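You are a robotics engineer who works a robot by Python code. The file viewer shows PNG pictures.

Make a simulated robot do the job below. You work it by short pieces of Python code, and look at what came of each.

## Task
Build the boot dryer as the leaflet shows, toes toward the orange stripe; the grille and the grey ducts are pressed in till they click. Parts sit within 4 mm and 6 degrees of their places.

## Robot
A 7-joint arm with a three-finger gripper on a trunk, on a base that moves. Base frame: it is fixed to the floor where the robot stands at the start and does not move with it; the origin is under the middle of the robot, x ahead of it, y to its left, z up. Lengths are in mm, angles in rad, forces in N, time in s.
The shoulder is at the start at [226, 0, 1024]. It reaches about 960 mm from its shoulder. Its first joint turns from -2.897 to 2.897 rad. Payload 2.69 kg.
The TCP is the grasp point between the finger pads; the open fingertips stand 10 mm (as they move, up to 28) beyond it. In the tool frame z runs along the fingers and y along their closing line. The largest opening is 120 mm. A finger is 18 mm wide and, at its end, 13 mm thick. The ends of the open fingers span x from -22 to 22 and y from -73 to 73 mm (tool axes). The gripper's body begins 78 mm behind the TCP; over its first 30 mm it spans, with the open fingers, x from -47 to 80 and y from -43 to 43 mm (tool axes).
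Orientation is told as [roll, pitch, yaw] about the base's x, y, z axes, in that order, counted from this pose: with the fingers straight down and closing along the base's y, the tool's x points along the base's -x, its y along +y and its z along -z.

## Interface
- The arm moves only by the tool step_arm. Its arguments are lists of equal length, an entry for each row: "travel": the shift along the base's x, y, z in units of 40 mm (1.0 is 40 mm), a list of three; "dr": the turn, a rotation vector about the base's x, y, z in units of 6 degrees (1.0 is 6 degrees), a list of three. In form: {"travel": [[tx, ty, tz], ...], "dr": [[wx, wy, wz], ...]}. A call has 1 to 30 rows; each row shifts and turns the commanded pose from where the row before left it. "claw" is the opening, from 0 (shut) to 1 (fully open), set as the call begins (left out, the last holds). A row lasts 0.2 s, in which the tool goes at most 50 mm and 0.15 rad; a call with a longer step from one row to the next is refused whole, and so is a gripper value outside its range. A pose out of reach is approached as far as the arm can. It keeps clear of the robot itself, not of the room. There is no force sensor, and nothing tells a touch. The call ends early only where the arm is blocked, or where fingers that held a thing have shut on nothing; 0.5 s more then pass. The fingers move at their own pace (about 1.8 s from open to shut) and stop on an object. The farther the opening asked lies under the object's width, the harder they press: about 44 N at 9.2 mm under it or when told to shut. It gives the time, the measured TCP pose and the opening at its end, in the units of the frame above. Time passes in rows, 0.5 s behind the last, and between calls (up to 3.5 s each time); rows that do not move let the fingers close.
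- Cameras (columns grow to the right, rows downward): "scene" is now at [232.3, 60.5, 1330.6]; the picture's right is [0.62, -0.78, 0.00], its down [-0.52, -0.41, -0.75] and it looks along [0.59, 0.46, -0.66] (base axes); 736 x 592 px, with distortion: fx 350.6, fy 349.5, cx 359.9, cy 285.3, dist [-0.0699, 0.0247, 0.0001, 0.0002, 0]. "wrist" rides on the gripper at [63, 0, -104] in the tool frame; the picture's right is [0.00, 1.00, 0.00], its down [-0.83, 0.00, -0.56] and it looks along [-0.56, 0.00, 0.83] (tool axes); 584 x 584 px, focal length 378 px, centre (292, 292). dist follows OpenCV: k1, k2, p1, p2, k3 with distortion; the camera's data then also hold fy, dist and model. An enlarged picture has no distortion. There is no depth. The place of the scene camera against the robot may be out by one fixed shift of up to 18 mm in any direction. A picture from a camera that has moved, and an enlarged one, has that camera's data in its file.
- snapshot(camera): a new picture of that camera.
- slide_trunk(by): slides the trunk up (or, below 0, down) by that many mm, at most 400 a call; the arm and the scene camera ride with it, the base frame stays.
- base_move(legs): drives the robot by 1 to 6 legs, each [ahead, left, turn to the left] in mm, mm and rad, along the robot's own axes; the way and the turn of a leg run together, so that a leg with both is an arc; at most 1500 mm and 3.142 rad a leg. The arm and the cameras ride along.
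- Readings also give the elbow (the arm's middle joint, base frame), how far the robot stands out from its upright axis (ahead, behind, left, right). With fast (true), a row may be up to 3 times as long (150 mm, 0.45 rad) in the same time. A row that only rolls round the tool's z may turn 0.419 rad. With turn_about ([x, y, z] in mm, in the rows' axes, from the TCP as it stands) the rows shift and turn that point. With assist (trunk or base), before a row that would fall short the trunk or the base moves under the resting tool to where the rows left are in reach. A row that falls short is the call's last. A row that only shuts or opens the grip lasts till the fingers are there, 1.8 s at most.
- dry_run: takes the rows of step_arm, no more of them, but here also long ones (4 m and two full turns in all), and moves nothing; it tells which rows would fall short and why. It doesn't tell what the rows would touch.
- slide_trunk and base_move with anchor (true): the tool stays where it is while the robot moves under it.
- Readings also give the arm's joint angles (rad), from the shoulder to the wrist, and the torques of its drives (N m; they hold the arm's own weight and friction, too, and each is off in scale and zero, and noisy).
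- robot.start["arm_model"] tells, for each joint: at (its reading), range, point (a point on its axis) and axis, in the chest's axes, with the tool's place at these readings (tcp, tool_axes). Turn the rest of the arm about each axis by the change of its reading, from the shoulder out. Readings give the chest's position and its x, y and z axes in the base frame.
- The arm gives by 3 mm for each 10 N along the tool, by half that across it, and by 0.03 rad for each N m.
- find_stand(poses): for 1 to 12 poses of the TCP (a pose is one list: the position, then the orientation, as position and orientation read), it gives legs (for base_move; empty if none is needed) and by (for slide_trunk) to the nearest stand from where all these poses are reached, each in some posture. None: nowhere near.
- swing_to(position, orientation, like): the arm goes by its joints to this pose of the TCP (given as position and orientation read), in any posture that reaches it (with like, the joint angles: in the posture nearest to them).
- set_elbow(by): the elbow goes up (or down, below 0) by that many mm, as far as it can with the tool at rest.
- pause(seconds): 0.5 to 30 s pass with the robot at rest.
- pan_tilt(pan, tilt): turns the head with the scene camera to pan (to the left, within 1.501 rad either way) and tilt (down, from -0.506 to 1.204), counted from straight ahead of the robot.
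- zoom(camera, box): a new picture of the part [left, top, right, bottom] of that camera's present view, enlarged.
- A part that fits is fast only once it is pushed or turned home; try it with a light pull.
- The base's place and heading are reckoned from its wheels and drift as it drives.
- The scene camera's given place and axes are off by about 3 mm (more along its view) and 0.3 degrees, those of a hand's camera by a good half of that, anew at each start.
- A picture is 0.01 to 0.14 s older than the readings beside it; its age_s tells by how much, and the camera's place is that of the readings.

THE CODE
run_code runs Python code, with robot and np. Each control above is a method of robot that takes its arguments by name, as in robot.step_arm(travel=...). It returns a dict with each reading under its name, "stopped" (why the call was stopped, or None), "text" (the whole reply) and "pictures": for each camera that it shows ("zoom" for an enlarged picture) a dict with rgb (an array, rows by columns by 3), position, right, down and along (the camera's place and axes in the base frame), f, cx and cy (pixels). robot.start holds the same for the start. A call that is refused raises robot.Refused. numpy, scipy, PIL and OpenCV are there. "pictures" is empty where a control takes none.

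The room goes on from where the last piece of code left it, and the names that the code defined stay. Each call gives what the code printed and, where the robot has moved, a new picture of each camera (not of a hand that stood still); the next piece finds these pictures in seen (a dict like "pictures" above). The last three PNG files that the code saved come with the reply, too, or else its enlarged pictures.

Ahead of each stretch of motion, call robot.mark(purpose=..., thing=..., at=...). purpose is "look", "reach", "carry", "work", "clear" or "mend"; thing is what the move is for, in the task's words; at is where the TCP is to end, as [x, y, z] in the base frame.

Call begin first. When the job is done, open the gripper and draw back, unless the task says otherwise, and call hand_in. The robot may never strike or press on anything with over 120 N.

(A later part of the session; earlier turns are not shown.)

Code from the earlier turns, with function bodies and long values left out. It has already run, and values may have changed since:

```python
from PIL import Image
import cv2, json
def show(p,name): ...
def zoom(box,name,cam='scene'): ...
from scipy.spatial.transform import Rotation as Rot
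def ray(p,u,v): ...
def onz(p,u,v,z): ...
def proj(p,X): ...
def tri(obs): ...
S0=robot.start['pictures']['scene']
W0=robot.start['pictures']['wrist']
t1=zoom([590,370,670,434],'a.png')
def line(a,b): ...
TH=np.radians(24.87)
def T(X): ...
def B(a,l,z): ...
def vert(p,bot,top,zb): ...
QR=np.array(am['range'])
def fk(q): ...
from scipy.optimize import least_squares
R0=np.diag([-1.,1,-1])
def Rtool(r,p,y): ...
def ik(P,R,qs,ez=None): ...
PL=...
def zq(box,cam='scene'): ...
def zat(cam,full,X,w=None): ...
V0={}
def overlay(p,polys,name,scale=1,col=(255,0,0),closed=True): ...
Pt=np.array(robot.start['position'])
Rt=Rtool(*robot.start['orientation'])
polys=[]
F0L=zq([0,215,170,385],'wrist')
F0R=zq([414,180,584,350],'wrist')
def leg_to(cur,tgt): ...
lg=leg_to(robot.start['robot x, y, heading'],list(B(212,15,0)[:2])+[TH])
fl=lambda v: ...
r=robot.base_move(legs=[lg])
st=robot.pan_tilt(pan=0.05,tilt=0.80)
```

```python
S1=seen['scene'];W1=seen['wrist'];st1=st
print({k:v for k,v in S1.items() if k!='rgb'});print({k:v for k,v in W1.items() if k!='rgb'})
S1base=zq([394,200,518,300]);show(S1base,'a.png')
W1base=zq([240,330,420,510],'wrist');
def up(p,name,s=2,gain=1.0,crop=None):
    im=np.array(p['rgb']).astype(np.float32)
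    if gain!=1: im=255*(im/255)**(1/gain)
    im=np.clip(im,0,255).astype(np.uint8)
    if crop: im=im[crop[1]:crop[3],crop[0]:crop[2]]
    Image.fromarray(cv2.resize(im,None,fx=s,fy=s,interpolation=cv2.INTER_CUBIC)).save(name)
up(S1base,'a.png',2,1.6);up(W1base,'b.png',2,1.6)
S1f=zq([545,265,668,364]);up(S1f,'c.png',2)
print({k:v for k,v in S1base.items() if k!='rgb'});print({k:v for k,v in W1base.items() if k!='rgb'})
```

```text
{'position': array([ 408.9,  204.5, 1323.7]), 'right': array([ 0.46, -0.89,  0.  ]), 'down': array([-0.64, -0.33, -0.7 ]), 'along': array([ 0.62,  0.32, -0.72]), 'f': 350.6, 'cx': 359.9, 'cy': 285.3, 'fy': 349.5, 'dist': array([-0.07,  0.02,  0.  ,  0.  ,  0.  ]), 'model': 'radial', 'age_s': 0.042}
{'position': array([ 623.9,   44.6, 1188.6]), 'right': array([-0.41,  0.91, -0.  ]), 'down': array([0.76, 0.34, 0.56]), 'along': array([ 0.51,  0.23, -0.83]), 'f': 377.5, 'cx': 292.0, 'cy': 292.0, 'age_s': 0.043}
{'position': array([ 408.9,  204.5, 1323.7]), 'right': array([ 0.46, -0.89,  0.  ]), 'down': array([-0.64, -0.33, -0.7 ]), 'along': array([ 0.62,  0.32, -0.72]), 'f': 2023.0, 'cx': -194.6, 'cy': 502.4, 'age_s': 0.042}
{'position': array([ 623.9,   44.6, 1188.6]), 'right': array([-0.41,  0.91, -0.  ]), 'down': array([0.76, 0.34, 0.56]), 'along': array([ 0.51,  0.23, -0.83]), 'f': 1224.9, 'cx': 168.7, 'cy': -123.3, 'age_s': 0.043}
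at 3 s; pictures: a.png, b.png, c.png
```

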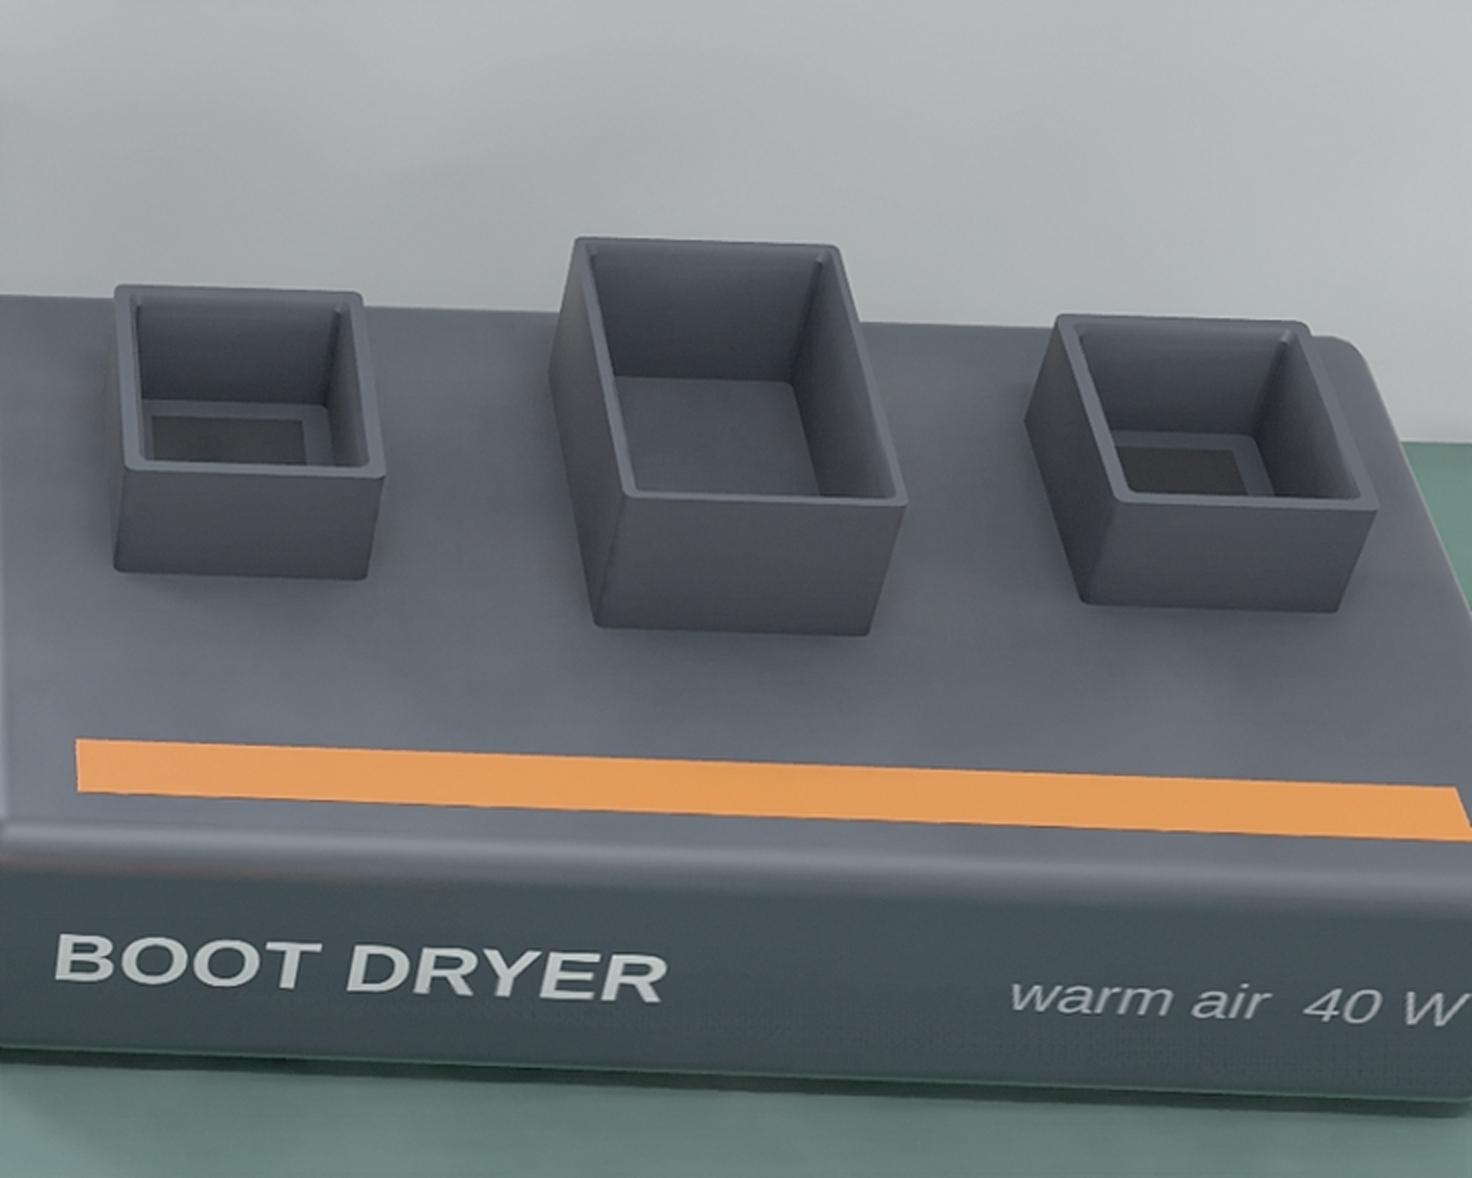

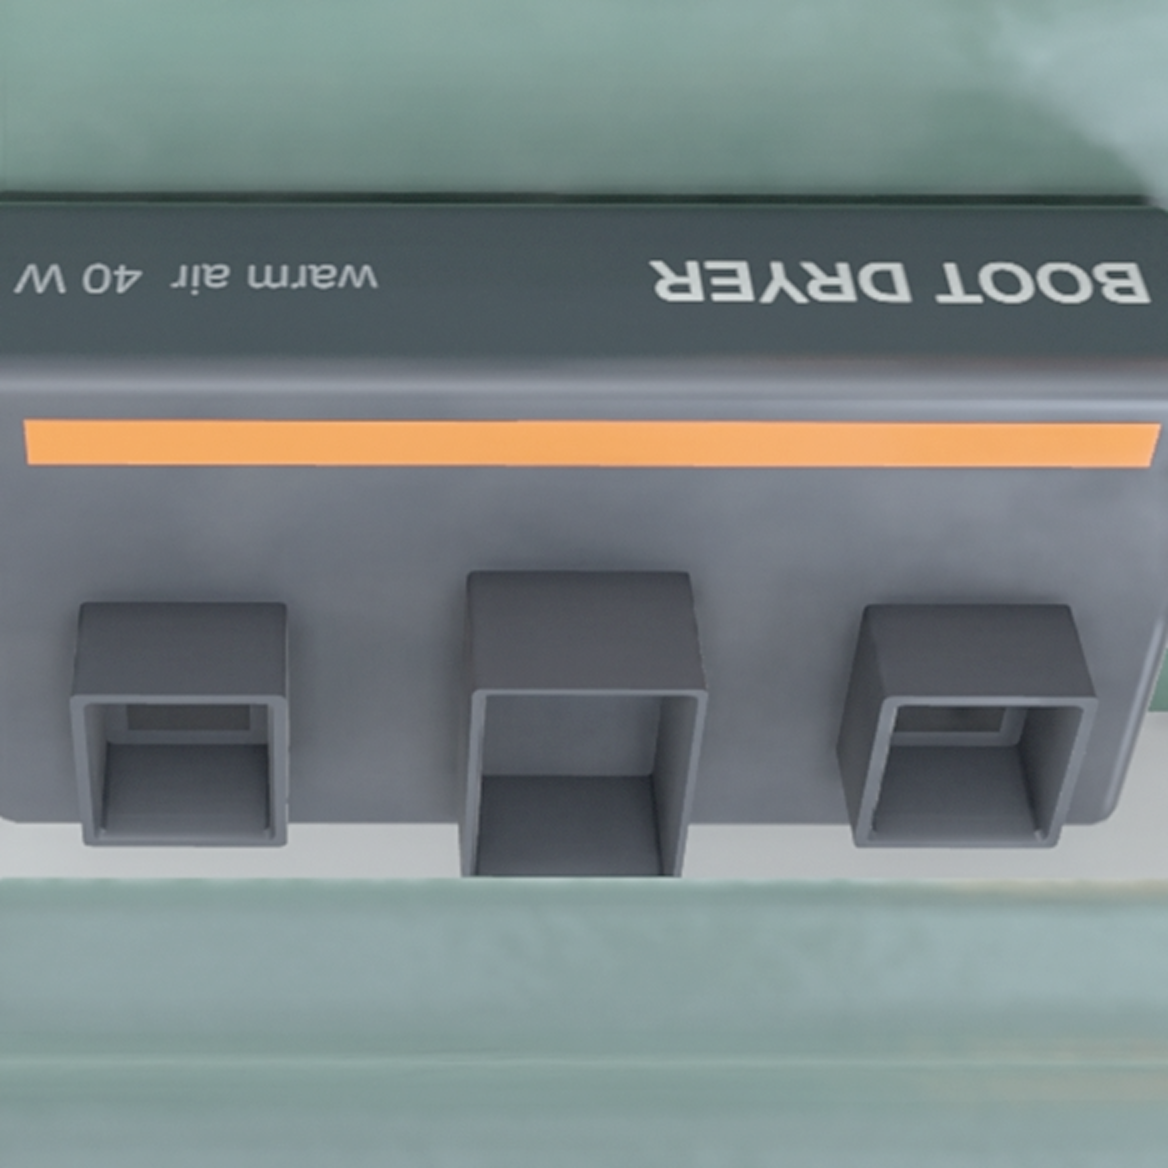

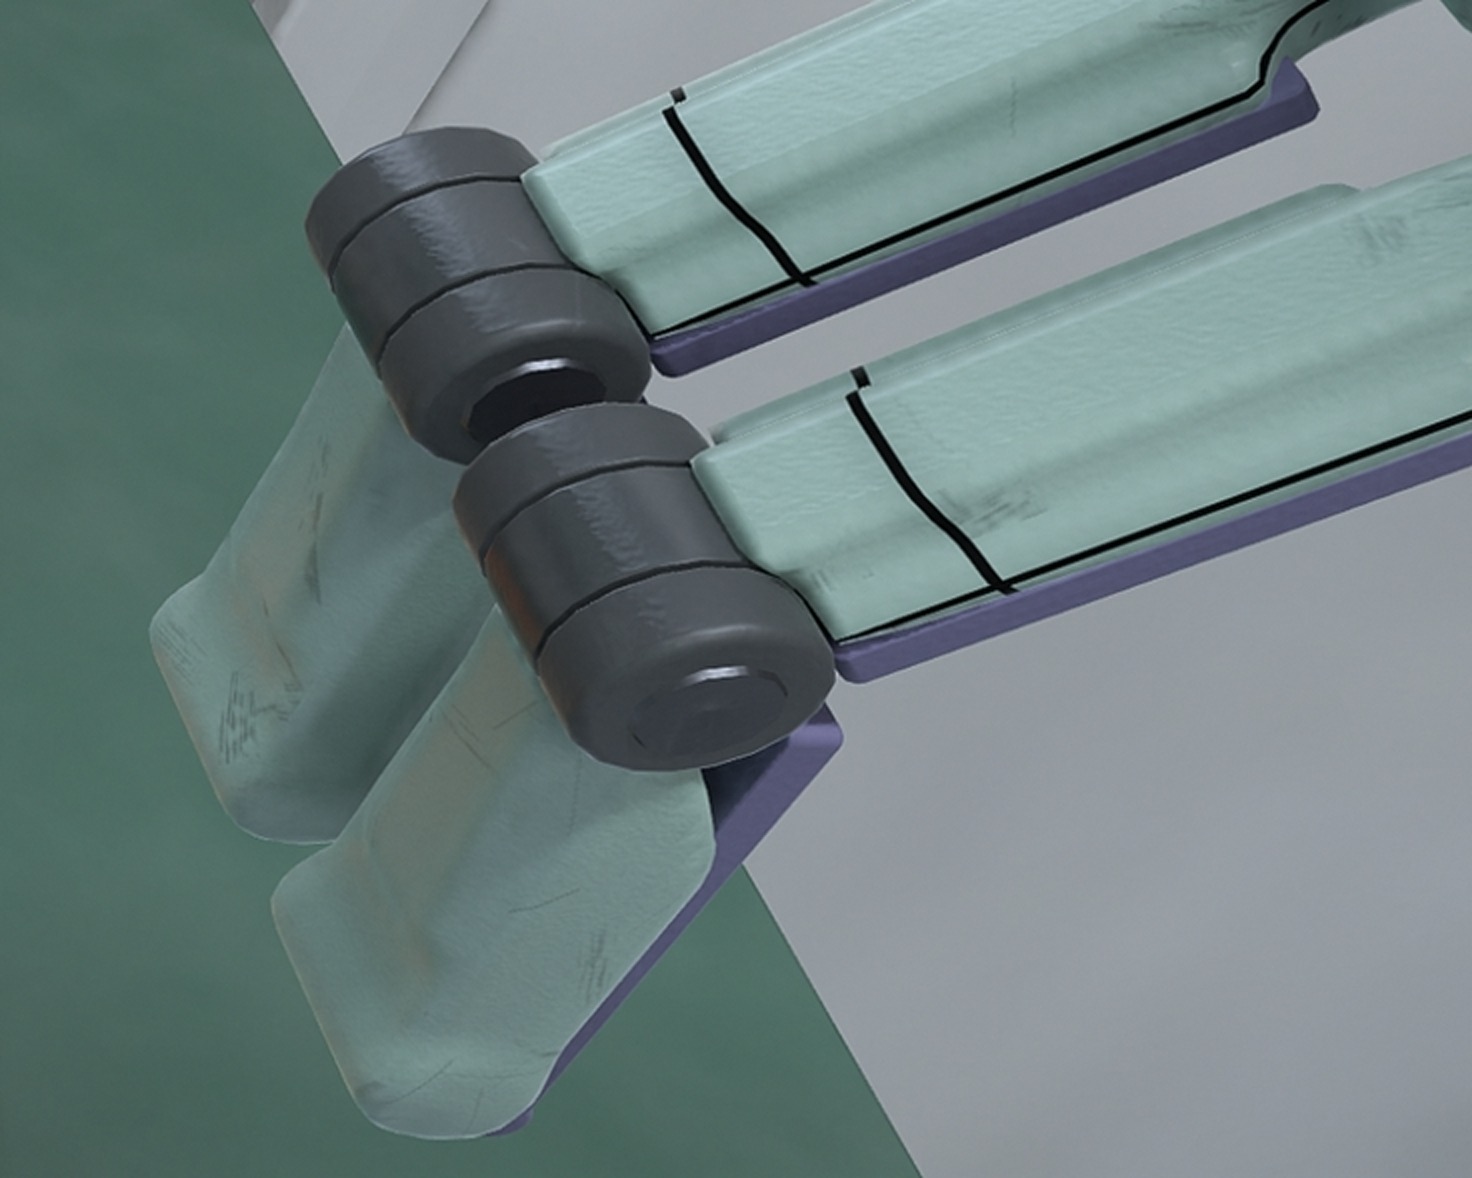

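```python
pairs={'stripe_FL':((78,792),(1161,423.5)),'stripe_BL':((76,739),(1149,467)),'stripe_BR':((1455,787),(28,464)),
'Lfl':((123,469),(1097,697)),'Lfr':((386,477),(884,697)),'Lbl':((114,284),(1058,848)),'Lbr':((360,292),(856,847)),
'Mfl':((624,497),(708,690)),'Mfr':((908,506),(472,689)),'Rfl':((1115,502),(289,695)),'Rfr':((1379,511),(70,695)),'Rbl':((1057,313),(287,846)),'Rbr':((1305,321),(83,845))}
for k,(a,b) in pairs.items():
    X,e=tri([(S1base,a[0]/2,a[1]/2),(W1base,b[0]/2,b[1]/2)]);print(k,T(X),e)
S1pads=zq([140,320,263,419]);up(S1pads,'a.png',2)
S1toe=zq([370,345,493,444]);S1toe2=zq([370,290,493,389])
W1toe=zq([360,125,570,335],'wrist');up(W1toe,'b.png',2)
S1grey=zq([140,262,263,361]);up(S1grey,'c.png',2)
S1base2=zq([420,205,543,304])
S1body=zq([613,160,736,310])
W1blk=zq([487,130,584,227],'wrist')
```

```text
stripe_FL [997.13 -48.96 829.55] [2.06, 2.06]
stripe_BL [1011.    -49.14  829.76] [1.96, 1.96]
stripe_BR [ 998.3  -291.58  838.51] [1.87, 1.87]
Lfl [1060.77  -58.04  852.45] [1.49, 1.49]
Lfr [1056.47 -106.19  855.39] [1.4, 1.4]
Lbl [1115.61  -58.66  854.55] [1.08, 1.08]
Lbr [1112.89 -106.26  855.92] [1.02, 1.02]
Mfl [1042.55 -146.82  863.22] [1.49, 1.49]
Mfr [1040.75 -197.37  864.13] [1.42, 1.42]
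Rfl [1047.24 -236.6   861.  ] [1.31, 1.31]
Rfr [1046.33 -283.8   861.32] [1.42, 1.42]
Rbl [1105.17 -238.23  860.27] [0.87, 0.87]
Rbr [1104.01 -284.95  860.61] [0.86, 0.86]
at 3 s; pictures: a.png, b.png, c.png
```

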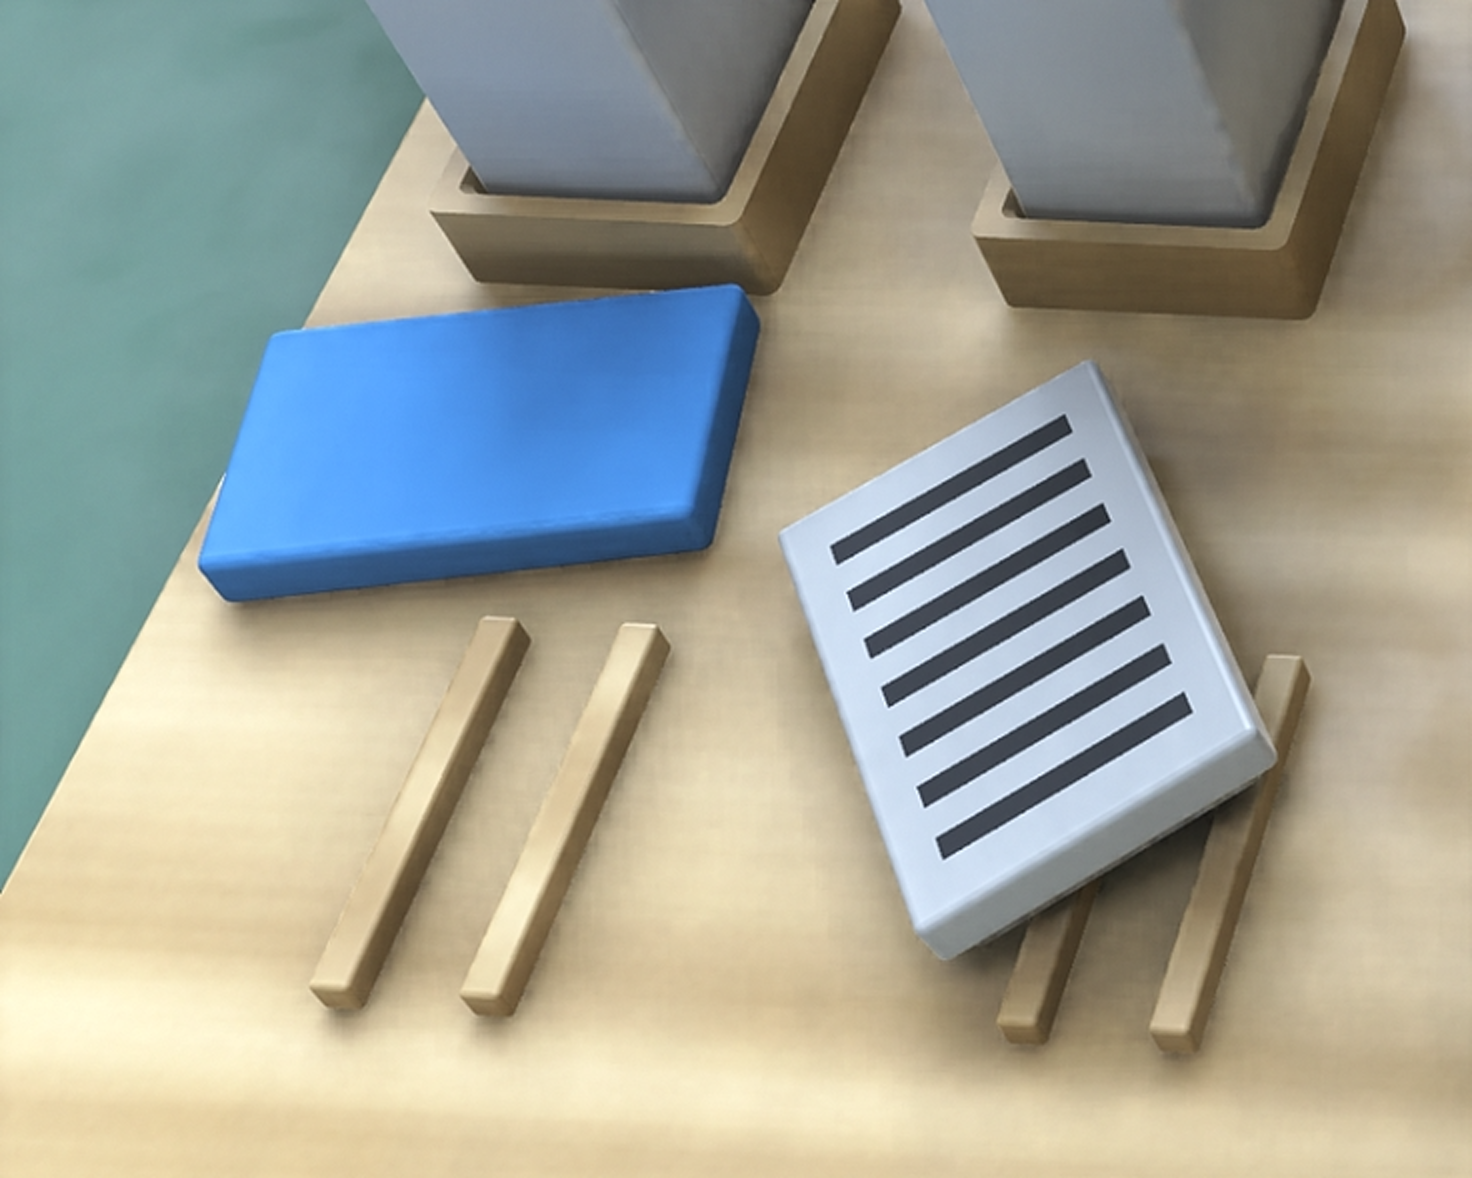

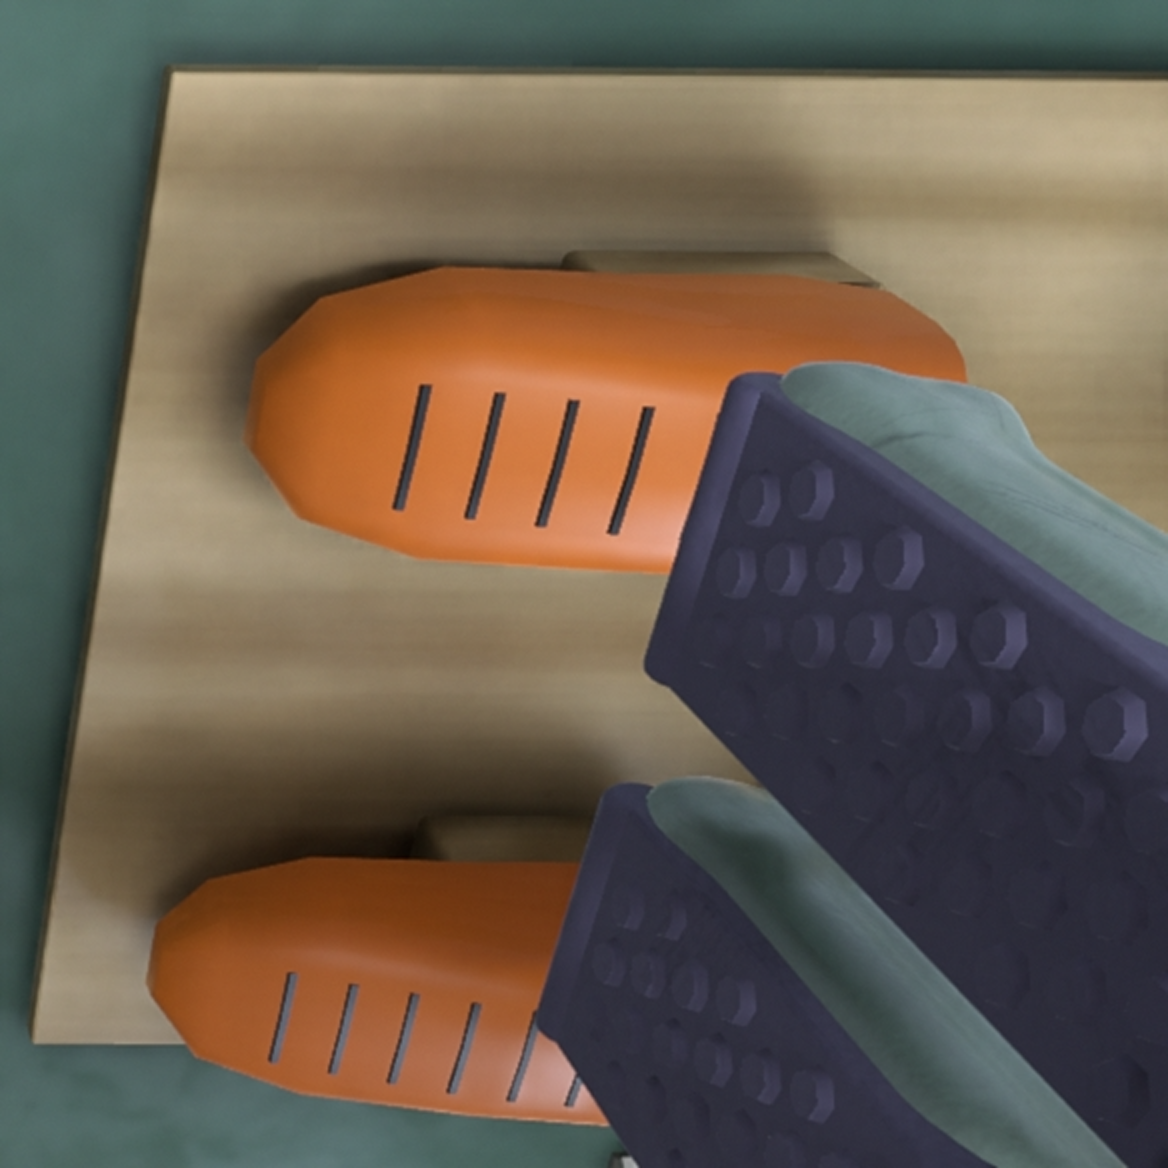

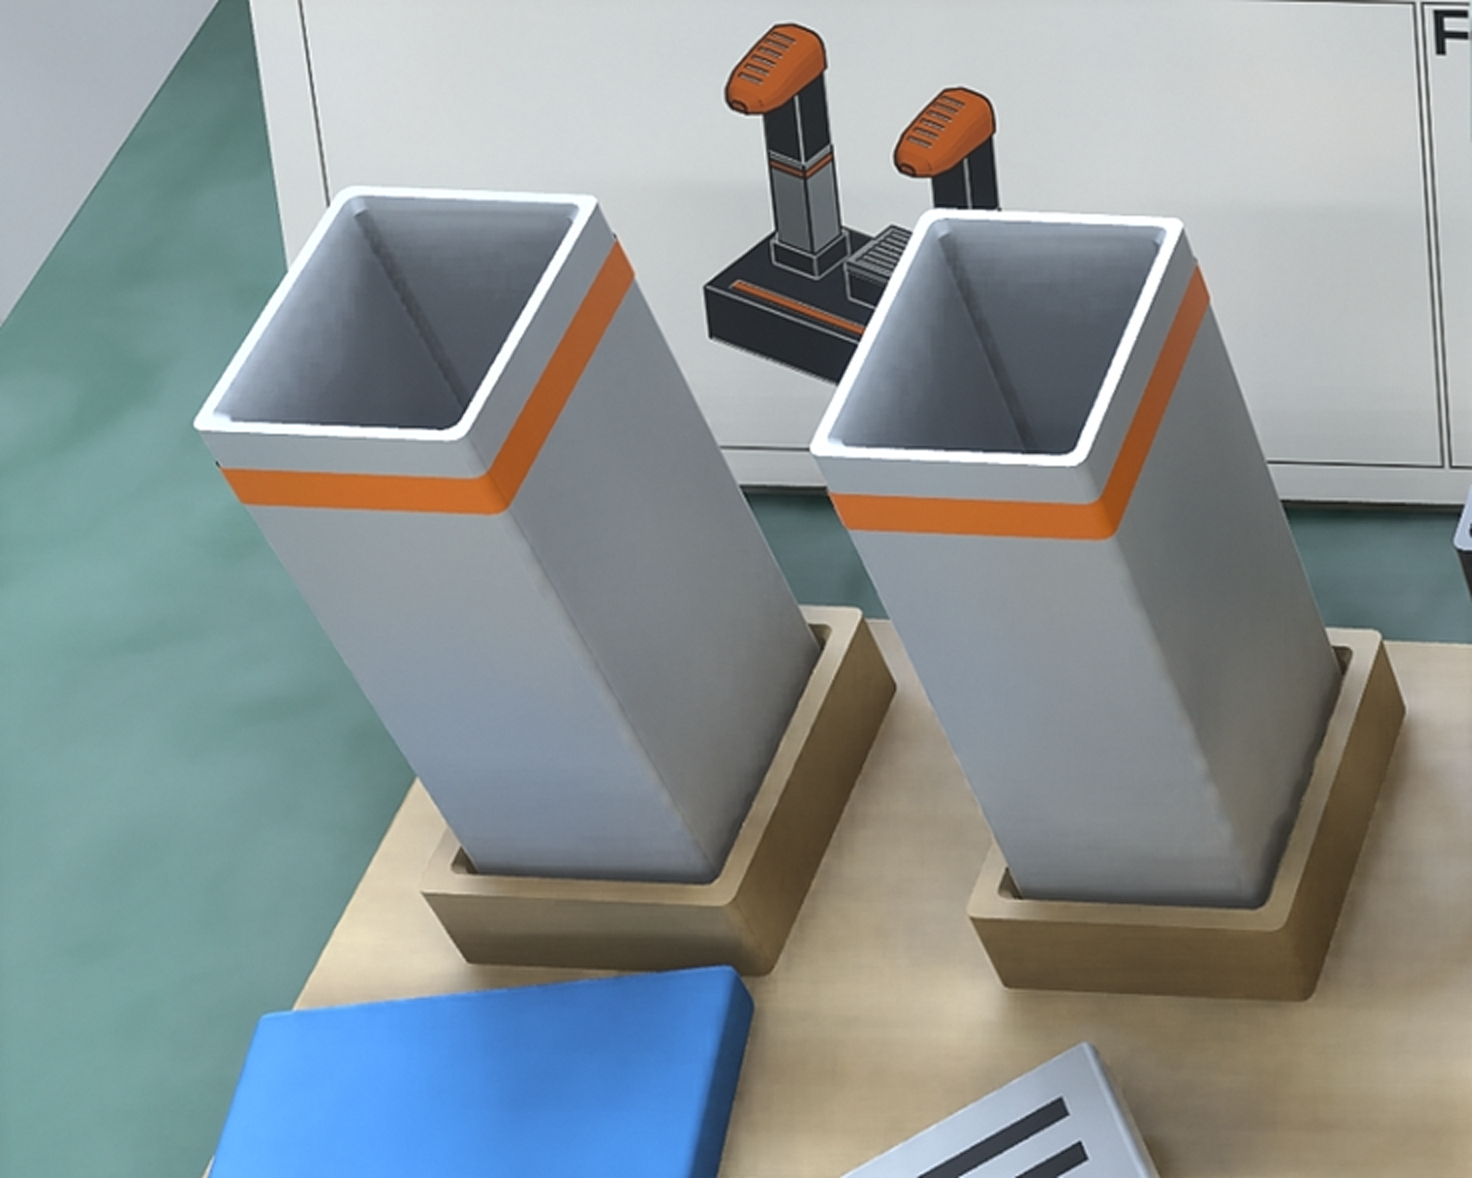

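```python
from scipy.spatial.transform import Slerp
class C: pass
cur=C(); cur.P=np.array([682.8,69.6,1085.2]); cur.R=Rtool(0,0,0.4212); cur.st=st
def Ry(yaw_deg): return Rtool(0,0,TH+np.radians(yaw_deg))
def rounded(pts,rad):
    pts=[np.array(p,float) for p in pts]; out=[pts[0]]
    for i in range(1,len(pts)-1):
        a,b,c=pts[i-1],pts[i],pts[i+1]; ri=rad[i-1] if hasattr(rad,'__len__') else rad
        la,lc=np.linalg.norm(a-b),np.linalg.norm(c-b)
        ra=min(ri,la*(1 if i==1 else .5)); rc=min(ri,lc*(1 if i==len(pts)-2 else .5))
        p0=b+(a-b)/la*ra;p2=b+(c-b)/lc*rc
        for t in np.linspace(0,1,16): out.append((1-t)**2*p0+2*t*(1-t)*b+t*t*p2)
    out.append(pts[-1]); return np.array(out)
def plan(way,R=None,v=38,rad=50,rspan=(0,1),w=0.135,nmin=1,P0=None,Rs=None):
    P0=cur.P if P0 is None else P0; Rs=cur.R if Rs is None else Rs
    R=Rs if R is None else R
    path=rounded([P0]+list(way),rad); s=np.r_[0,np.cumsum(np.linalg.norm(np.diff(path,axis=0),axis=1))+1e-9*np.arange(1,len(path))]
    rv=Rot.from_matrix(R@Rs.T).as_rotvec()
    for n in range(nmin,200):
        k=min(3,n//2); sp=np.ones(n)
        for i in range(k): sp[i]=sp[n-1-i]=(i+1)/(k+1)
        u=np.r_[0,np.cumsum(sp)]/sp.sum()
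        Ps=np.stack([np.interp(u*s[-1],s,path[:,j]) for j in range(3)],1)
        ur=np.clip((u-rspan[0])/(rspan[1]-rspan[0]),0,1)
        dP=np.diff(Ps,axis=0); dR=np.diff(ur)[:,None]*rv
        if np.linalg.norm(dP,axis=1).max()<=v and np.linalg.norm(dR,axis=1).max()<=w: break
    return dP,dR,Ps
def rep(r):
    R=Rtool(*r['orientation']); e=Rot.from_matrix(R@cur.R.T).as_rotvec()
    print('t',r['time_s'],'stopped',r['stopped'],'| T',T(r['position']),'cmd',T(cur.P),'rot err(deg)',np.degrees(T(e)),'open',r['opening'],'\n q',r['joint angles'],'tau',r['joint torques'],'elbow',T(r['elbow']),'chest z',r['chest position'][2])
def rows(dP,dR,claw=None,dry=False,**kw):
    tr=(np.array(dP)/40).tolist(); dr=(np.array(dR)/np.radians(6)).tolist()
    if dry: print(len(tr),robot.dry_run(travel=tr,dr=dr)['text']); return
    if claw is not None: kw['claw']=float(claw/120)
    r=robot.step_arm(travel=tr,dr=dr,**kw)
    cur.P=cur.P+np.sum(dP,0)
    for d in dR: cur.R=Rot.from_rotvec(d).as_matrix()@cur.R
    cur.st=r; rep(r)
    if r['stopped']: print(r['text'])
    return r
def go(way,R=None,claw=None,dry=False,**k):
    dP,dR,_=plan(way,R,**k); assert len(dP)<=30,len(dP)
    return rows(dP,dR,claw,dry)
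way=[B(700,120,985),B(698,120,890)]
go(way,Ry(2),dry=True,rad=110)
robot.mark(purpose='reach',thing='black filter pad',at=fl(B(698,120,822)))
r=go(way,Ry(2),claw=90,rad=110)
print(r['pictures'].keys())
```

```text
15 every row is in reach
t 6.8 stopped None | T [697.72 121.31 889.  ] cmd [698. 120. 890.] rot err(deg) [-0.17 -0.06  0.12] open 90.2 
 q [-1.67, 1.679, 1.253, 2.47, 1.251, 1.677, 2.257] tau [-0.55, 10.37, -6.31, -3.37, 0.12, 0.07, 0.06] elbow [ 436.68  368.75 1075.4 ] chest z 1023.7
dict_keys([])
at 7 s; pictures: scene, wrist
```

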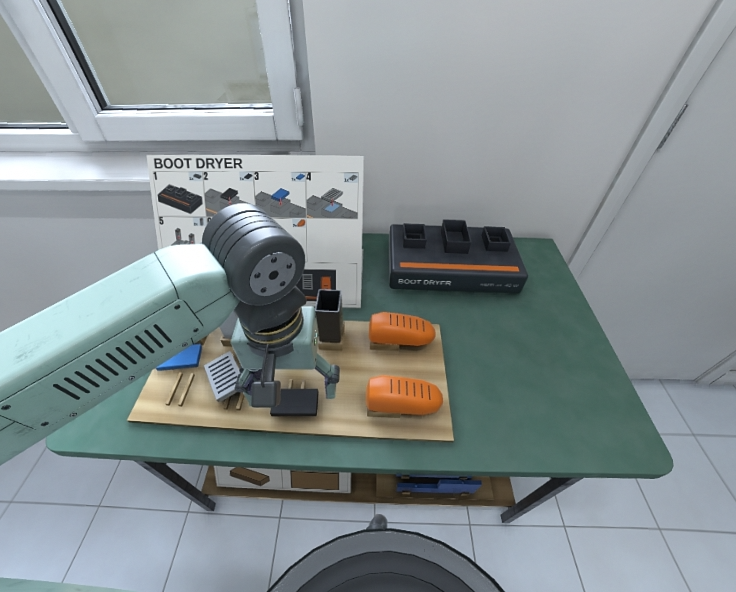

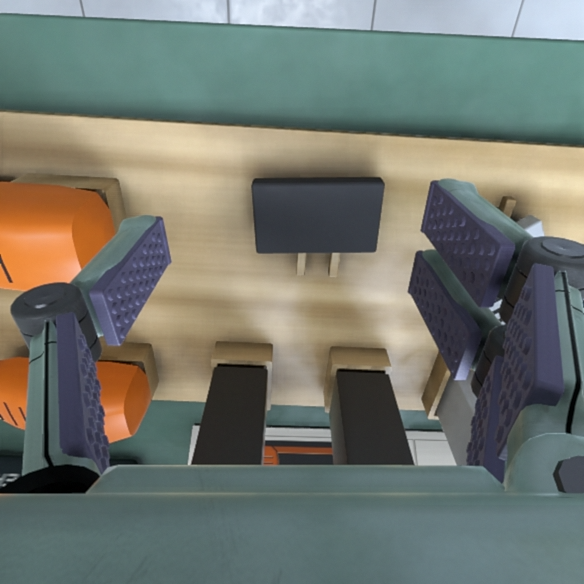

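```python
import time
S2=seen['scene'];W2=seen['wrist'];st2=cur.st
print(S2['position'],S2['along'].tolist(),S1['along'].tolist())
t0=time.time()
W2pad=zq([228,130,408,310],'wrist')
S2pad=zq([245,345,368,444])
print(time.time()-t0)
up(W2pad,'a.png',2,1.3);up(S2pad,'b.png',2,1.3)
W2h=zq([180,290,420,530],'wrist');up(W2h,'c.png',2,1.3)
Pt=np.array(st2['position']);Rt=Rtool(*st2['orientation'])
print(Rt.T@(W2['position']-Pt),(Rt.T@W2['along']).tolist())
Pt=np.array(st1['position']);Rt=Rtool(*st1['orientation'])
print(Rt.T@(W1['position']-Pt),(Rt.T@W1['along']).tolist())
r=robot.snapshot(camera='wrist');print(r.keys(),r['text'])
```

```text
[ 408.9  204.5 1323.6] [0.6203, 0.3187, -0.7167] [0.6203, 0.3187, -0.7167]
1.392089605331421
[  64.03   -0.64 -102.06] [-0.5546592453495204, 0.0014083176628304724, 0.8320545944766251]
[  64.24    1.3  -103.2 ] [-0.5562104219599026, -1.9898894719703506e-05, 0.8310016222049276]
dict_keys(['stopped', 'text', 'taken', 'pictures']) taken
at 7 s; pictures: a.png, b.png, c.png
```

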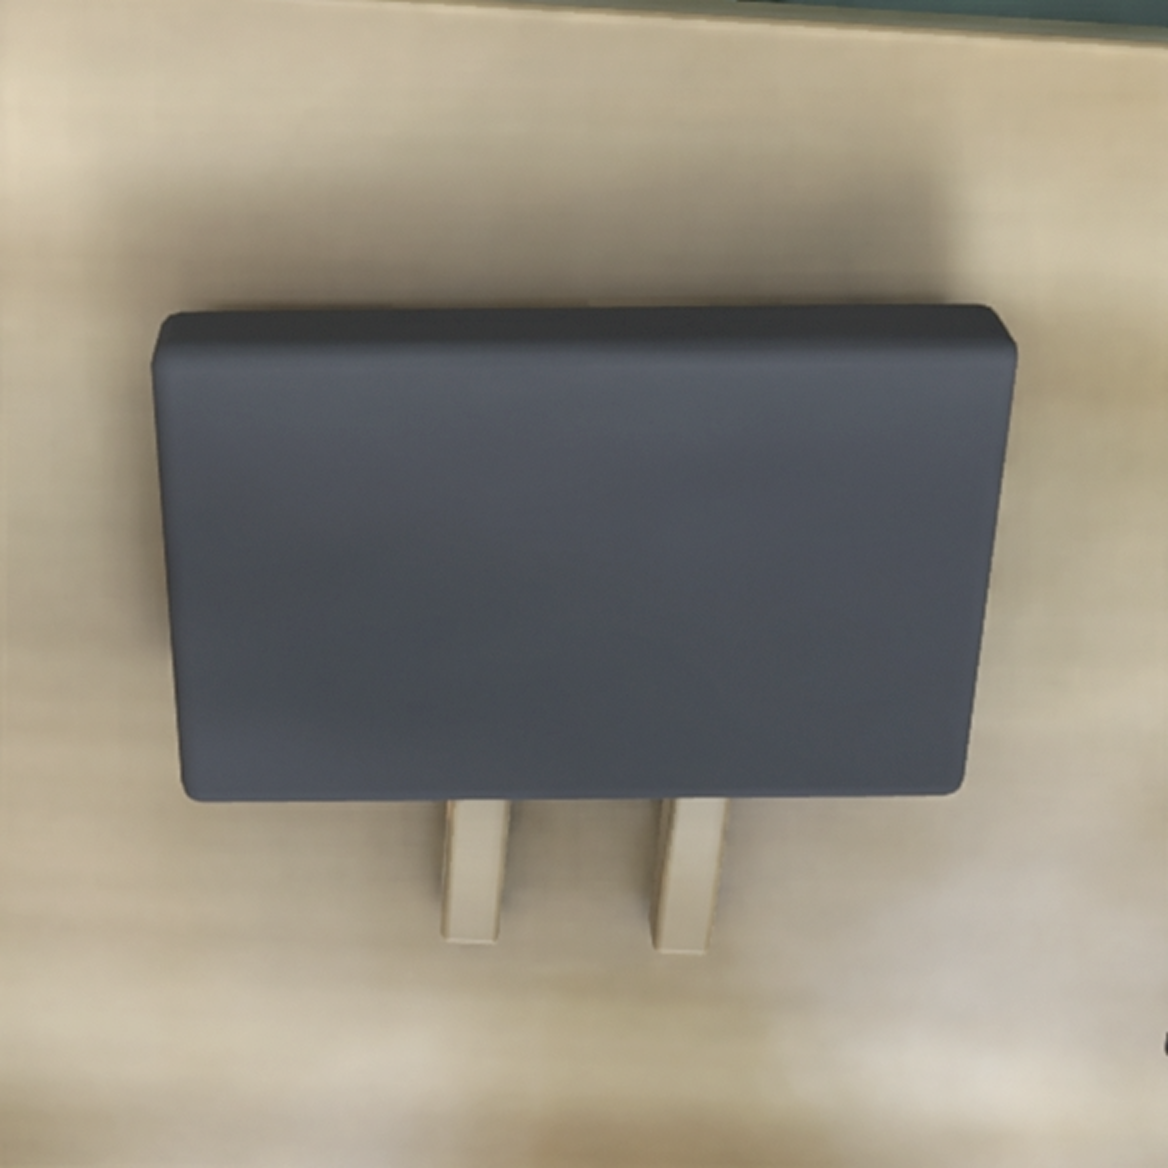

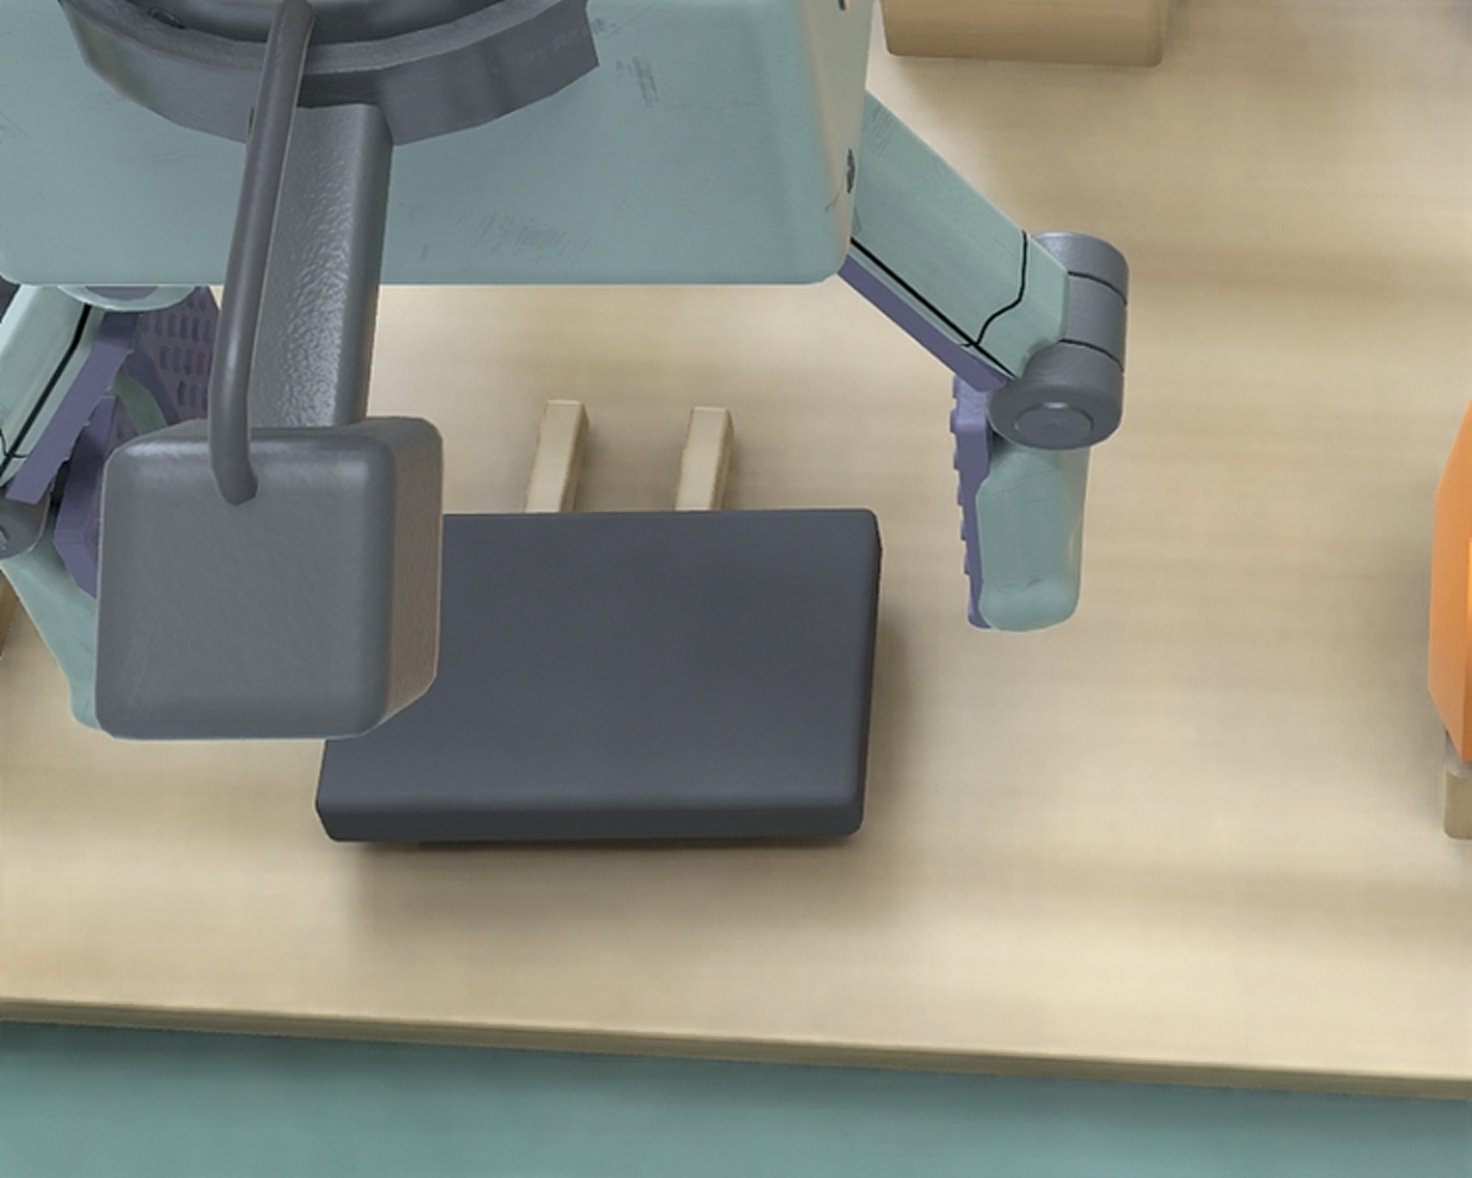

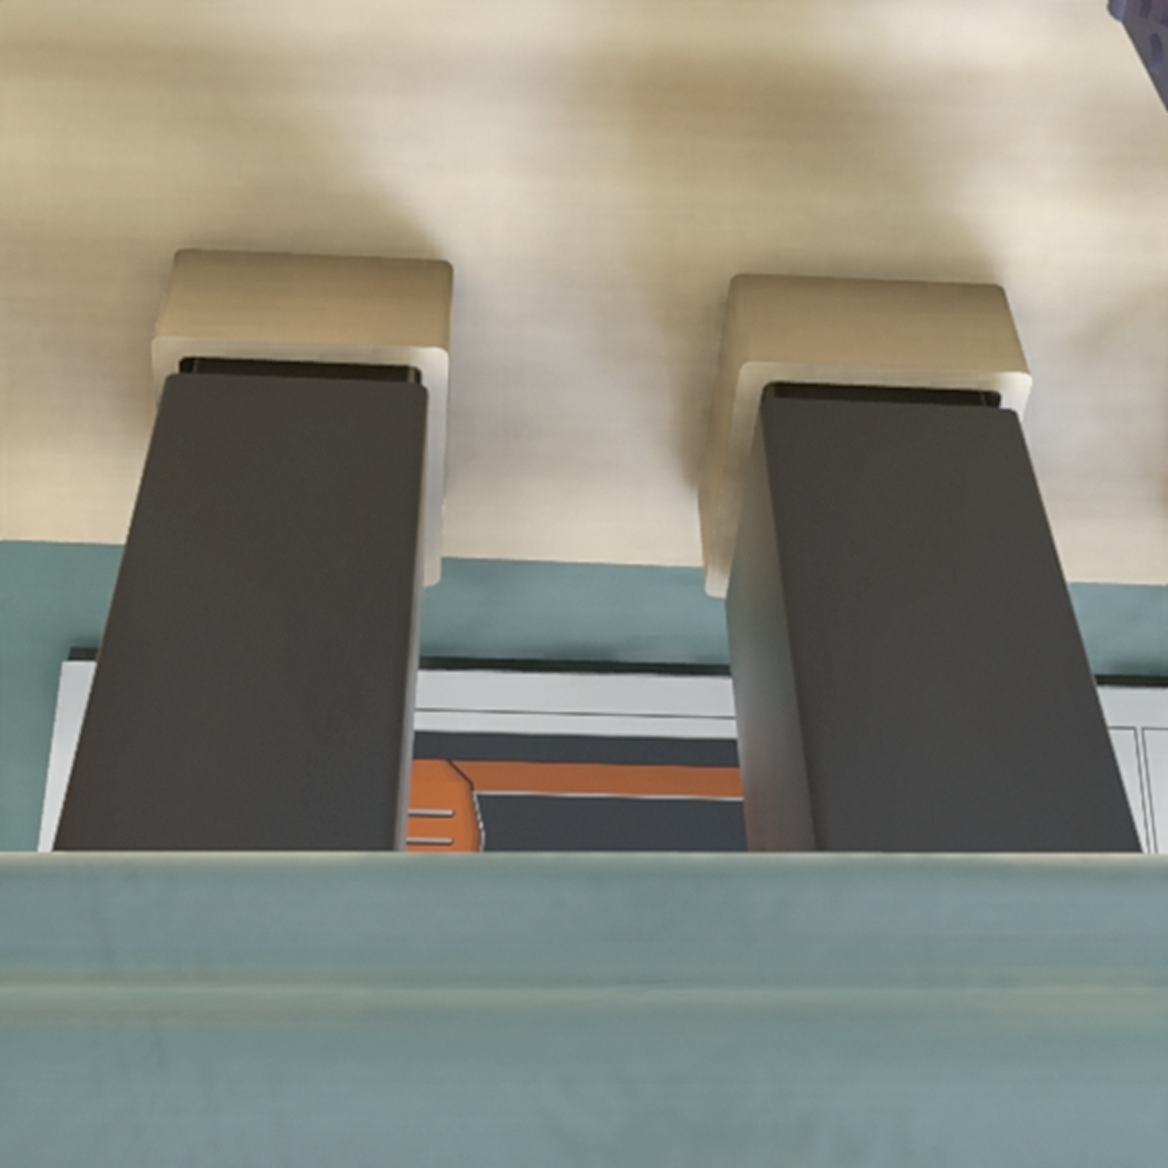

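```python
S2toeN=zq([345,350,468,449]);S2toeF=zq([330,275,453,374])
W2toe=zq([0,170,270,440],'wrist')
up(S2toeN,'a.png');up(S2toeF,'b.png');up(W2toe,'c.png')
W2fl=zq([60,200,220,360],'wrist');W2fr=zq([380,170,580,370],'wrist')
print(W2toe['position'],W2['position'],st2['position'])
```

```text
[525.  374.1 991. ] [525.  374.1 991. ] [582.0, 403.5, 889.0]
at 7 s; pictures: a.png, b.png, c.png
```

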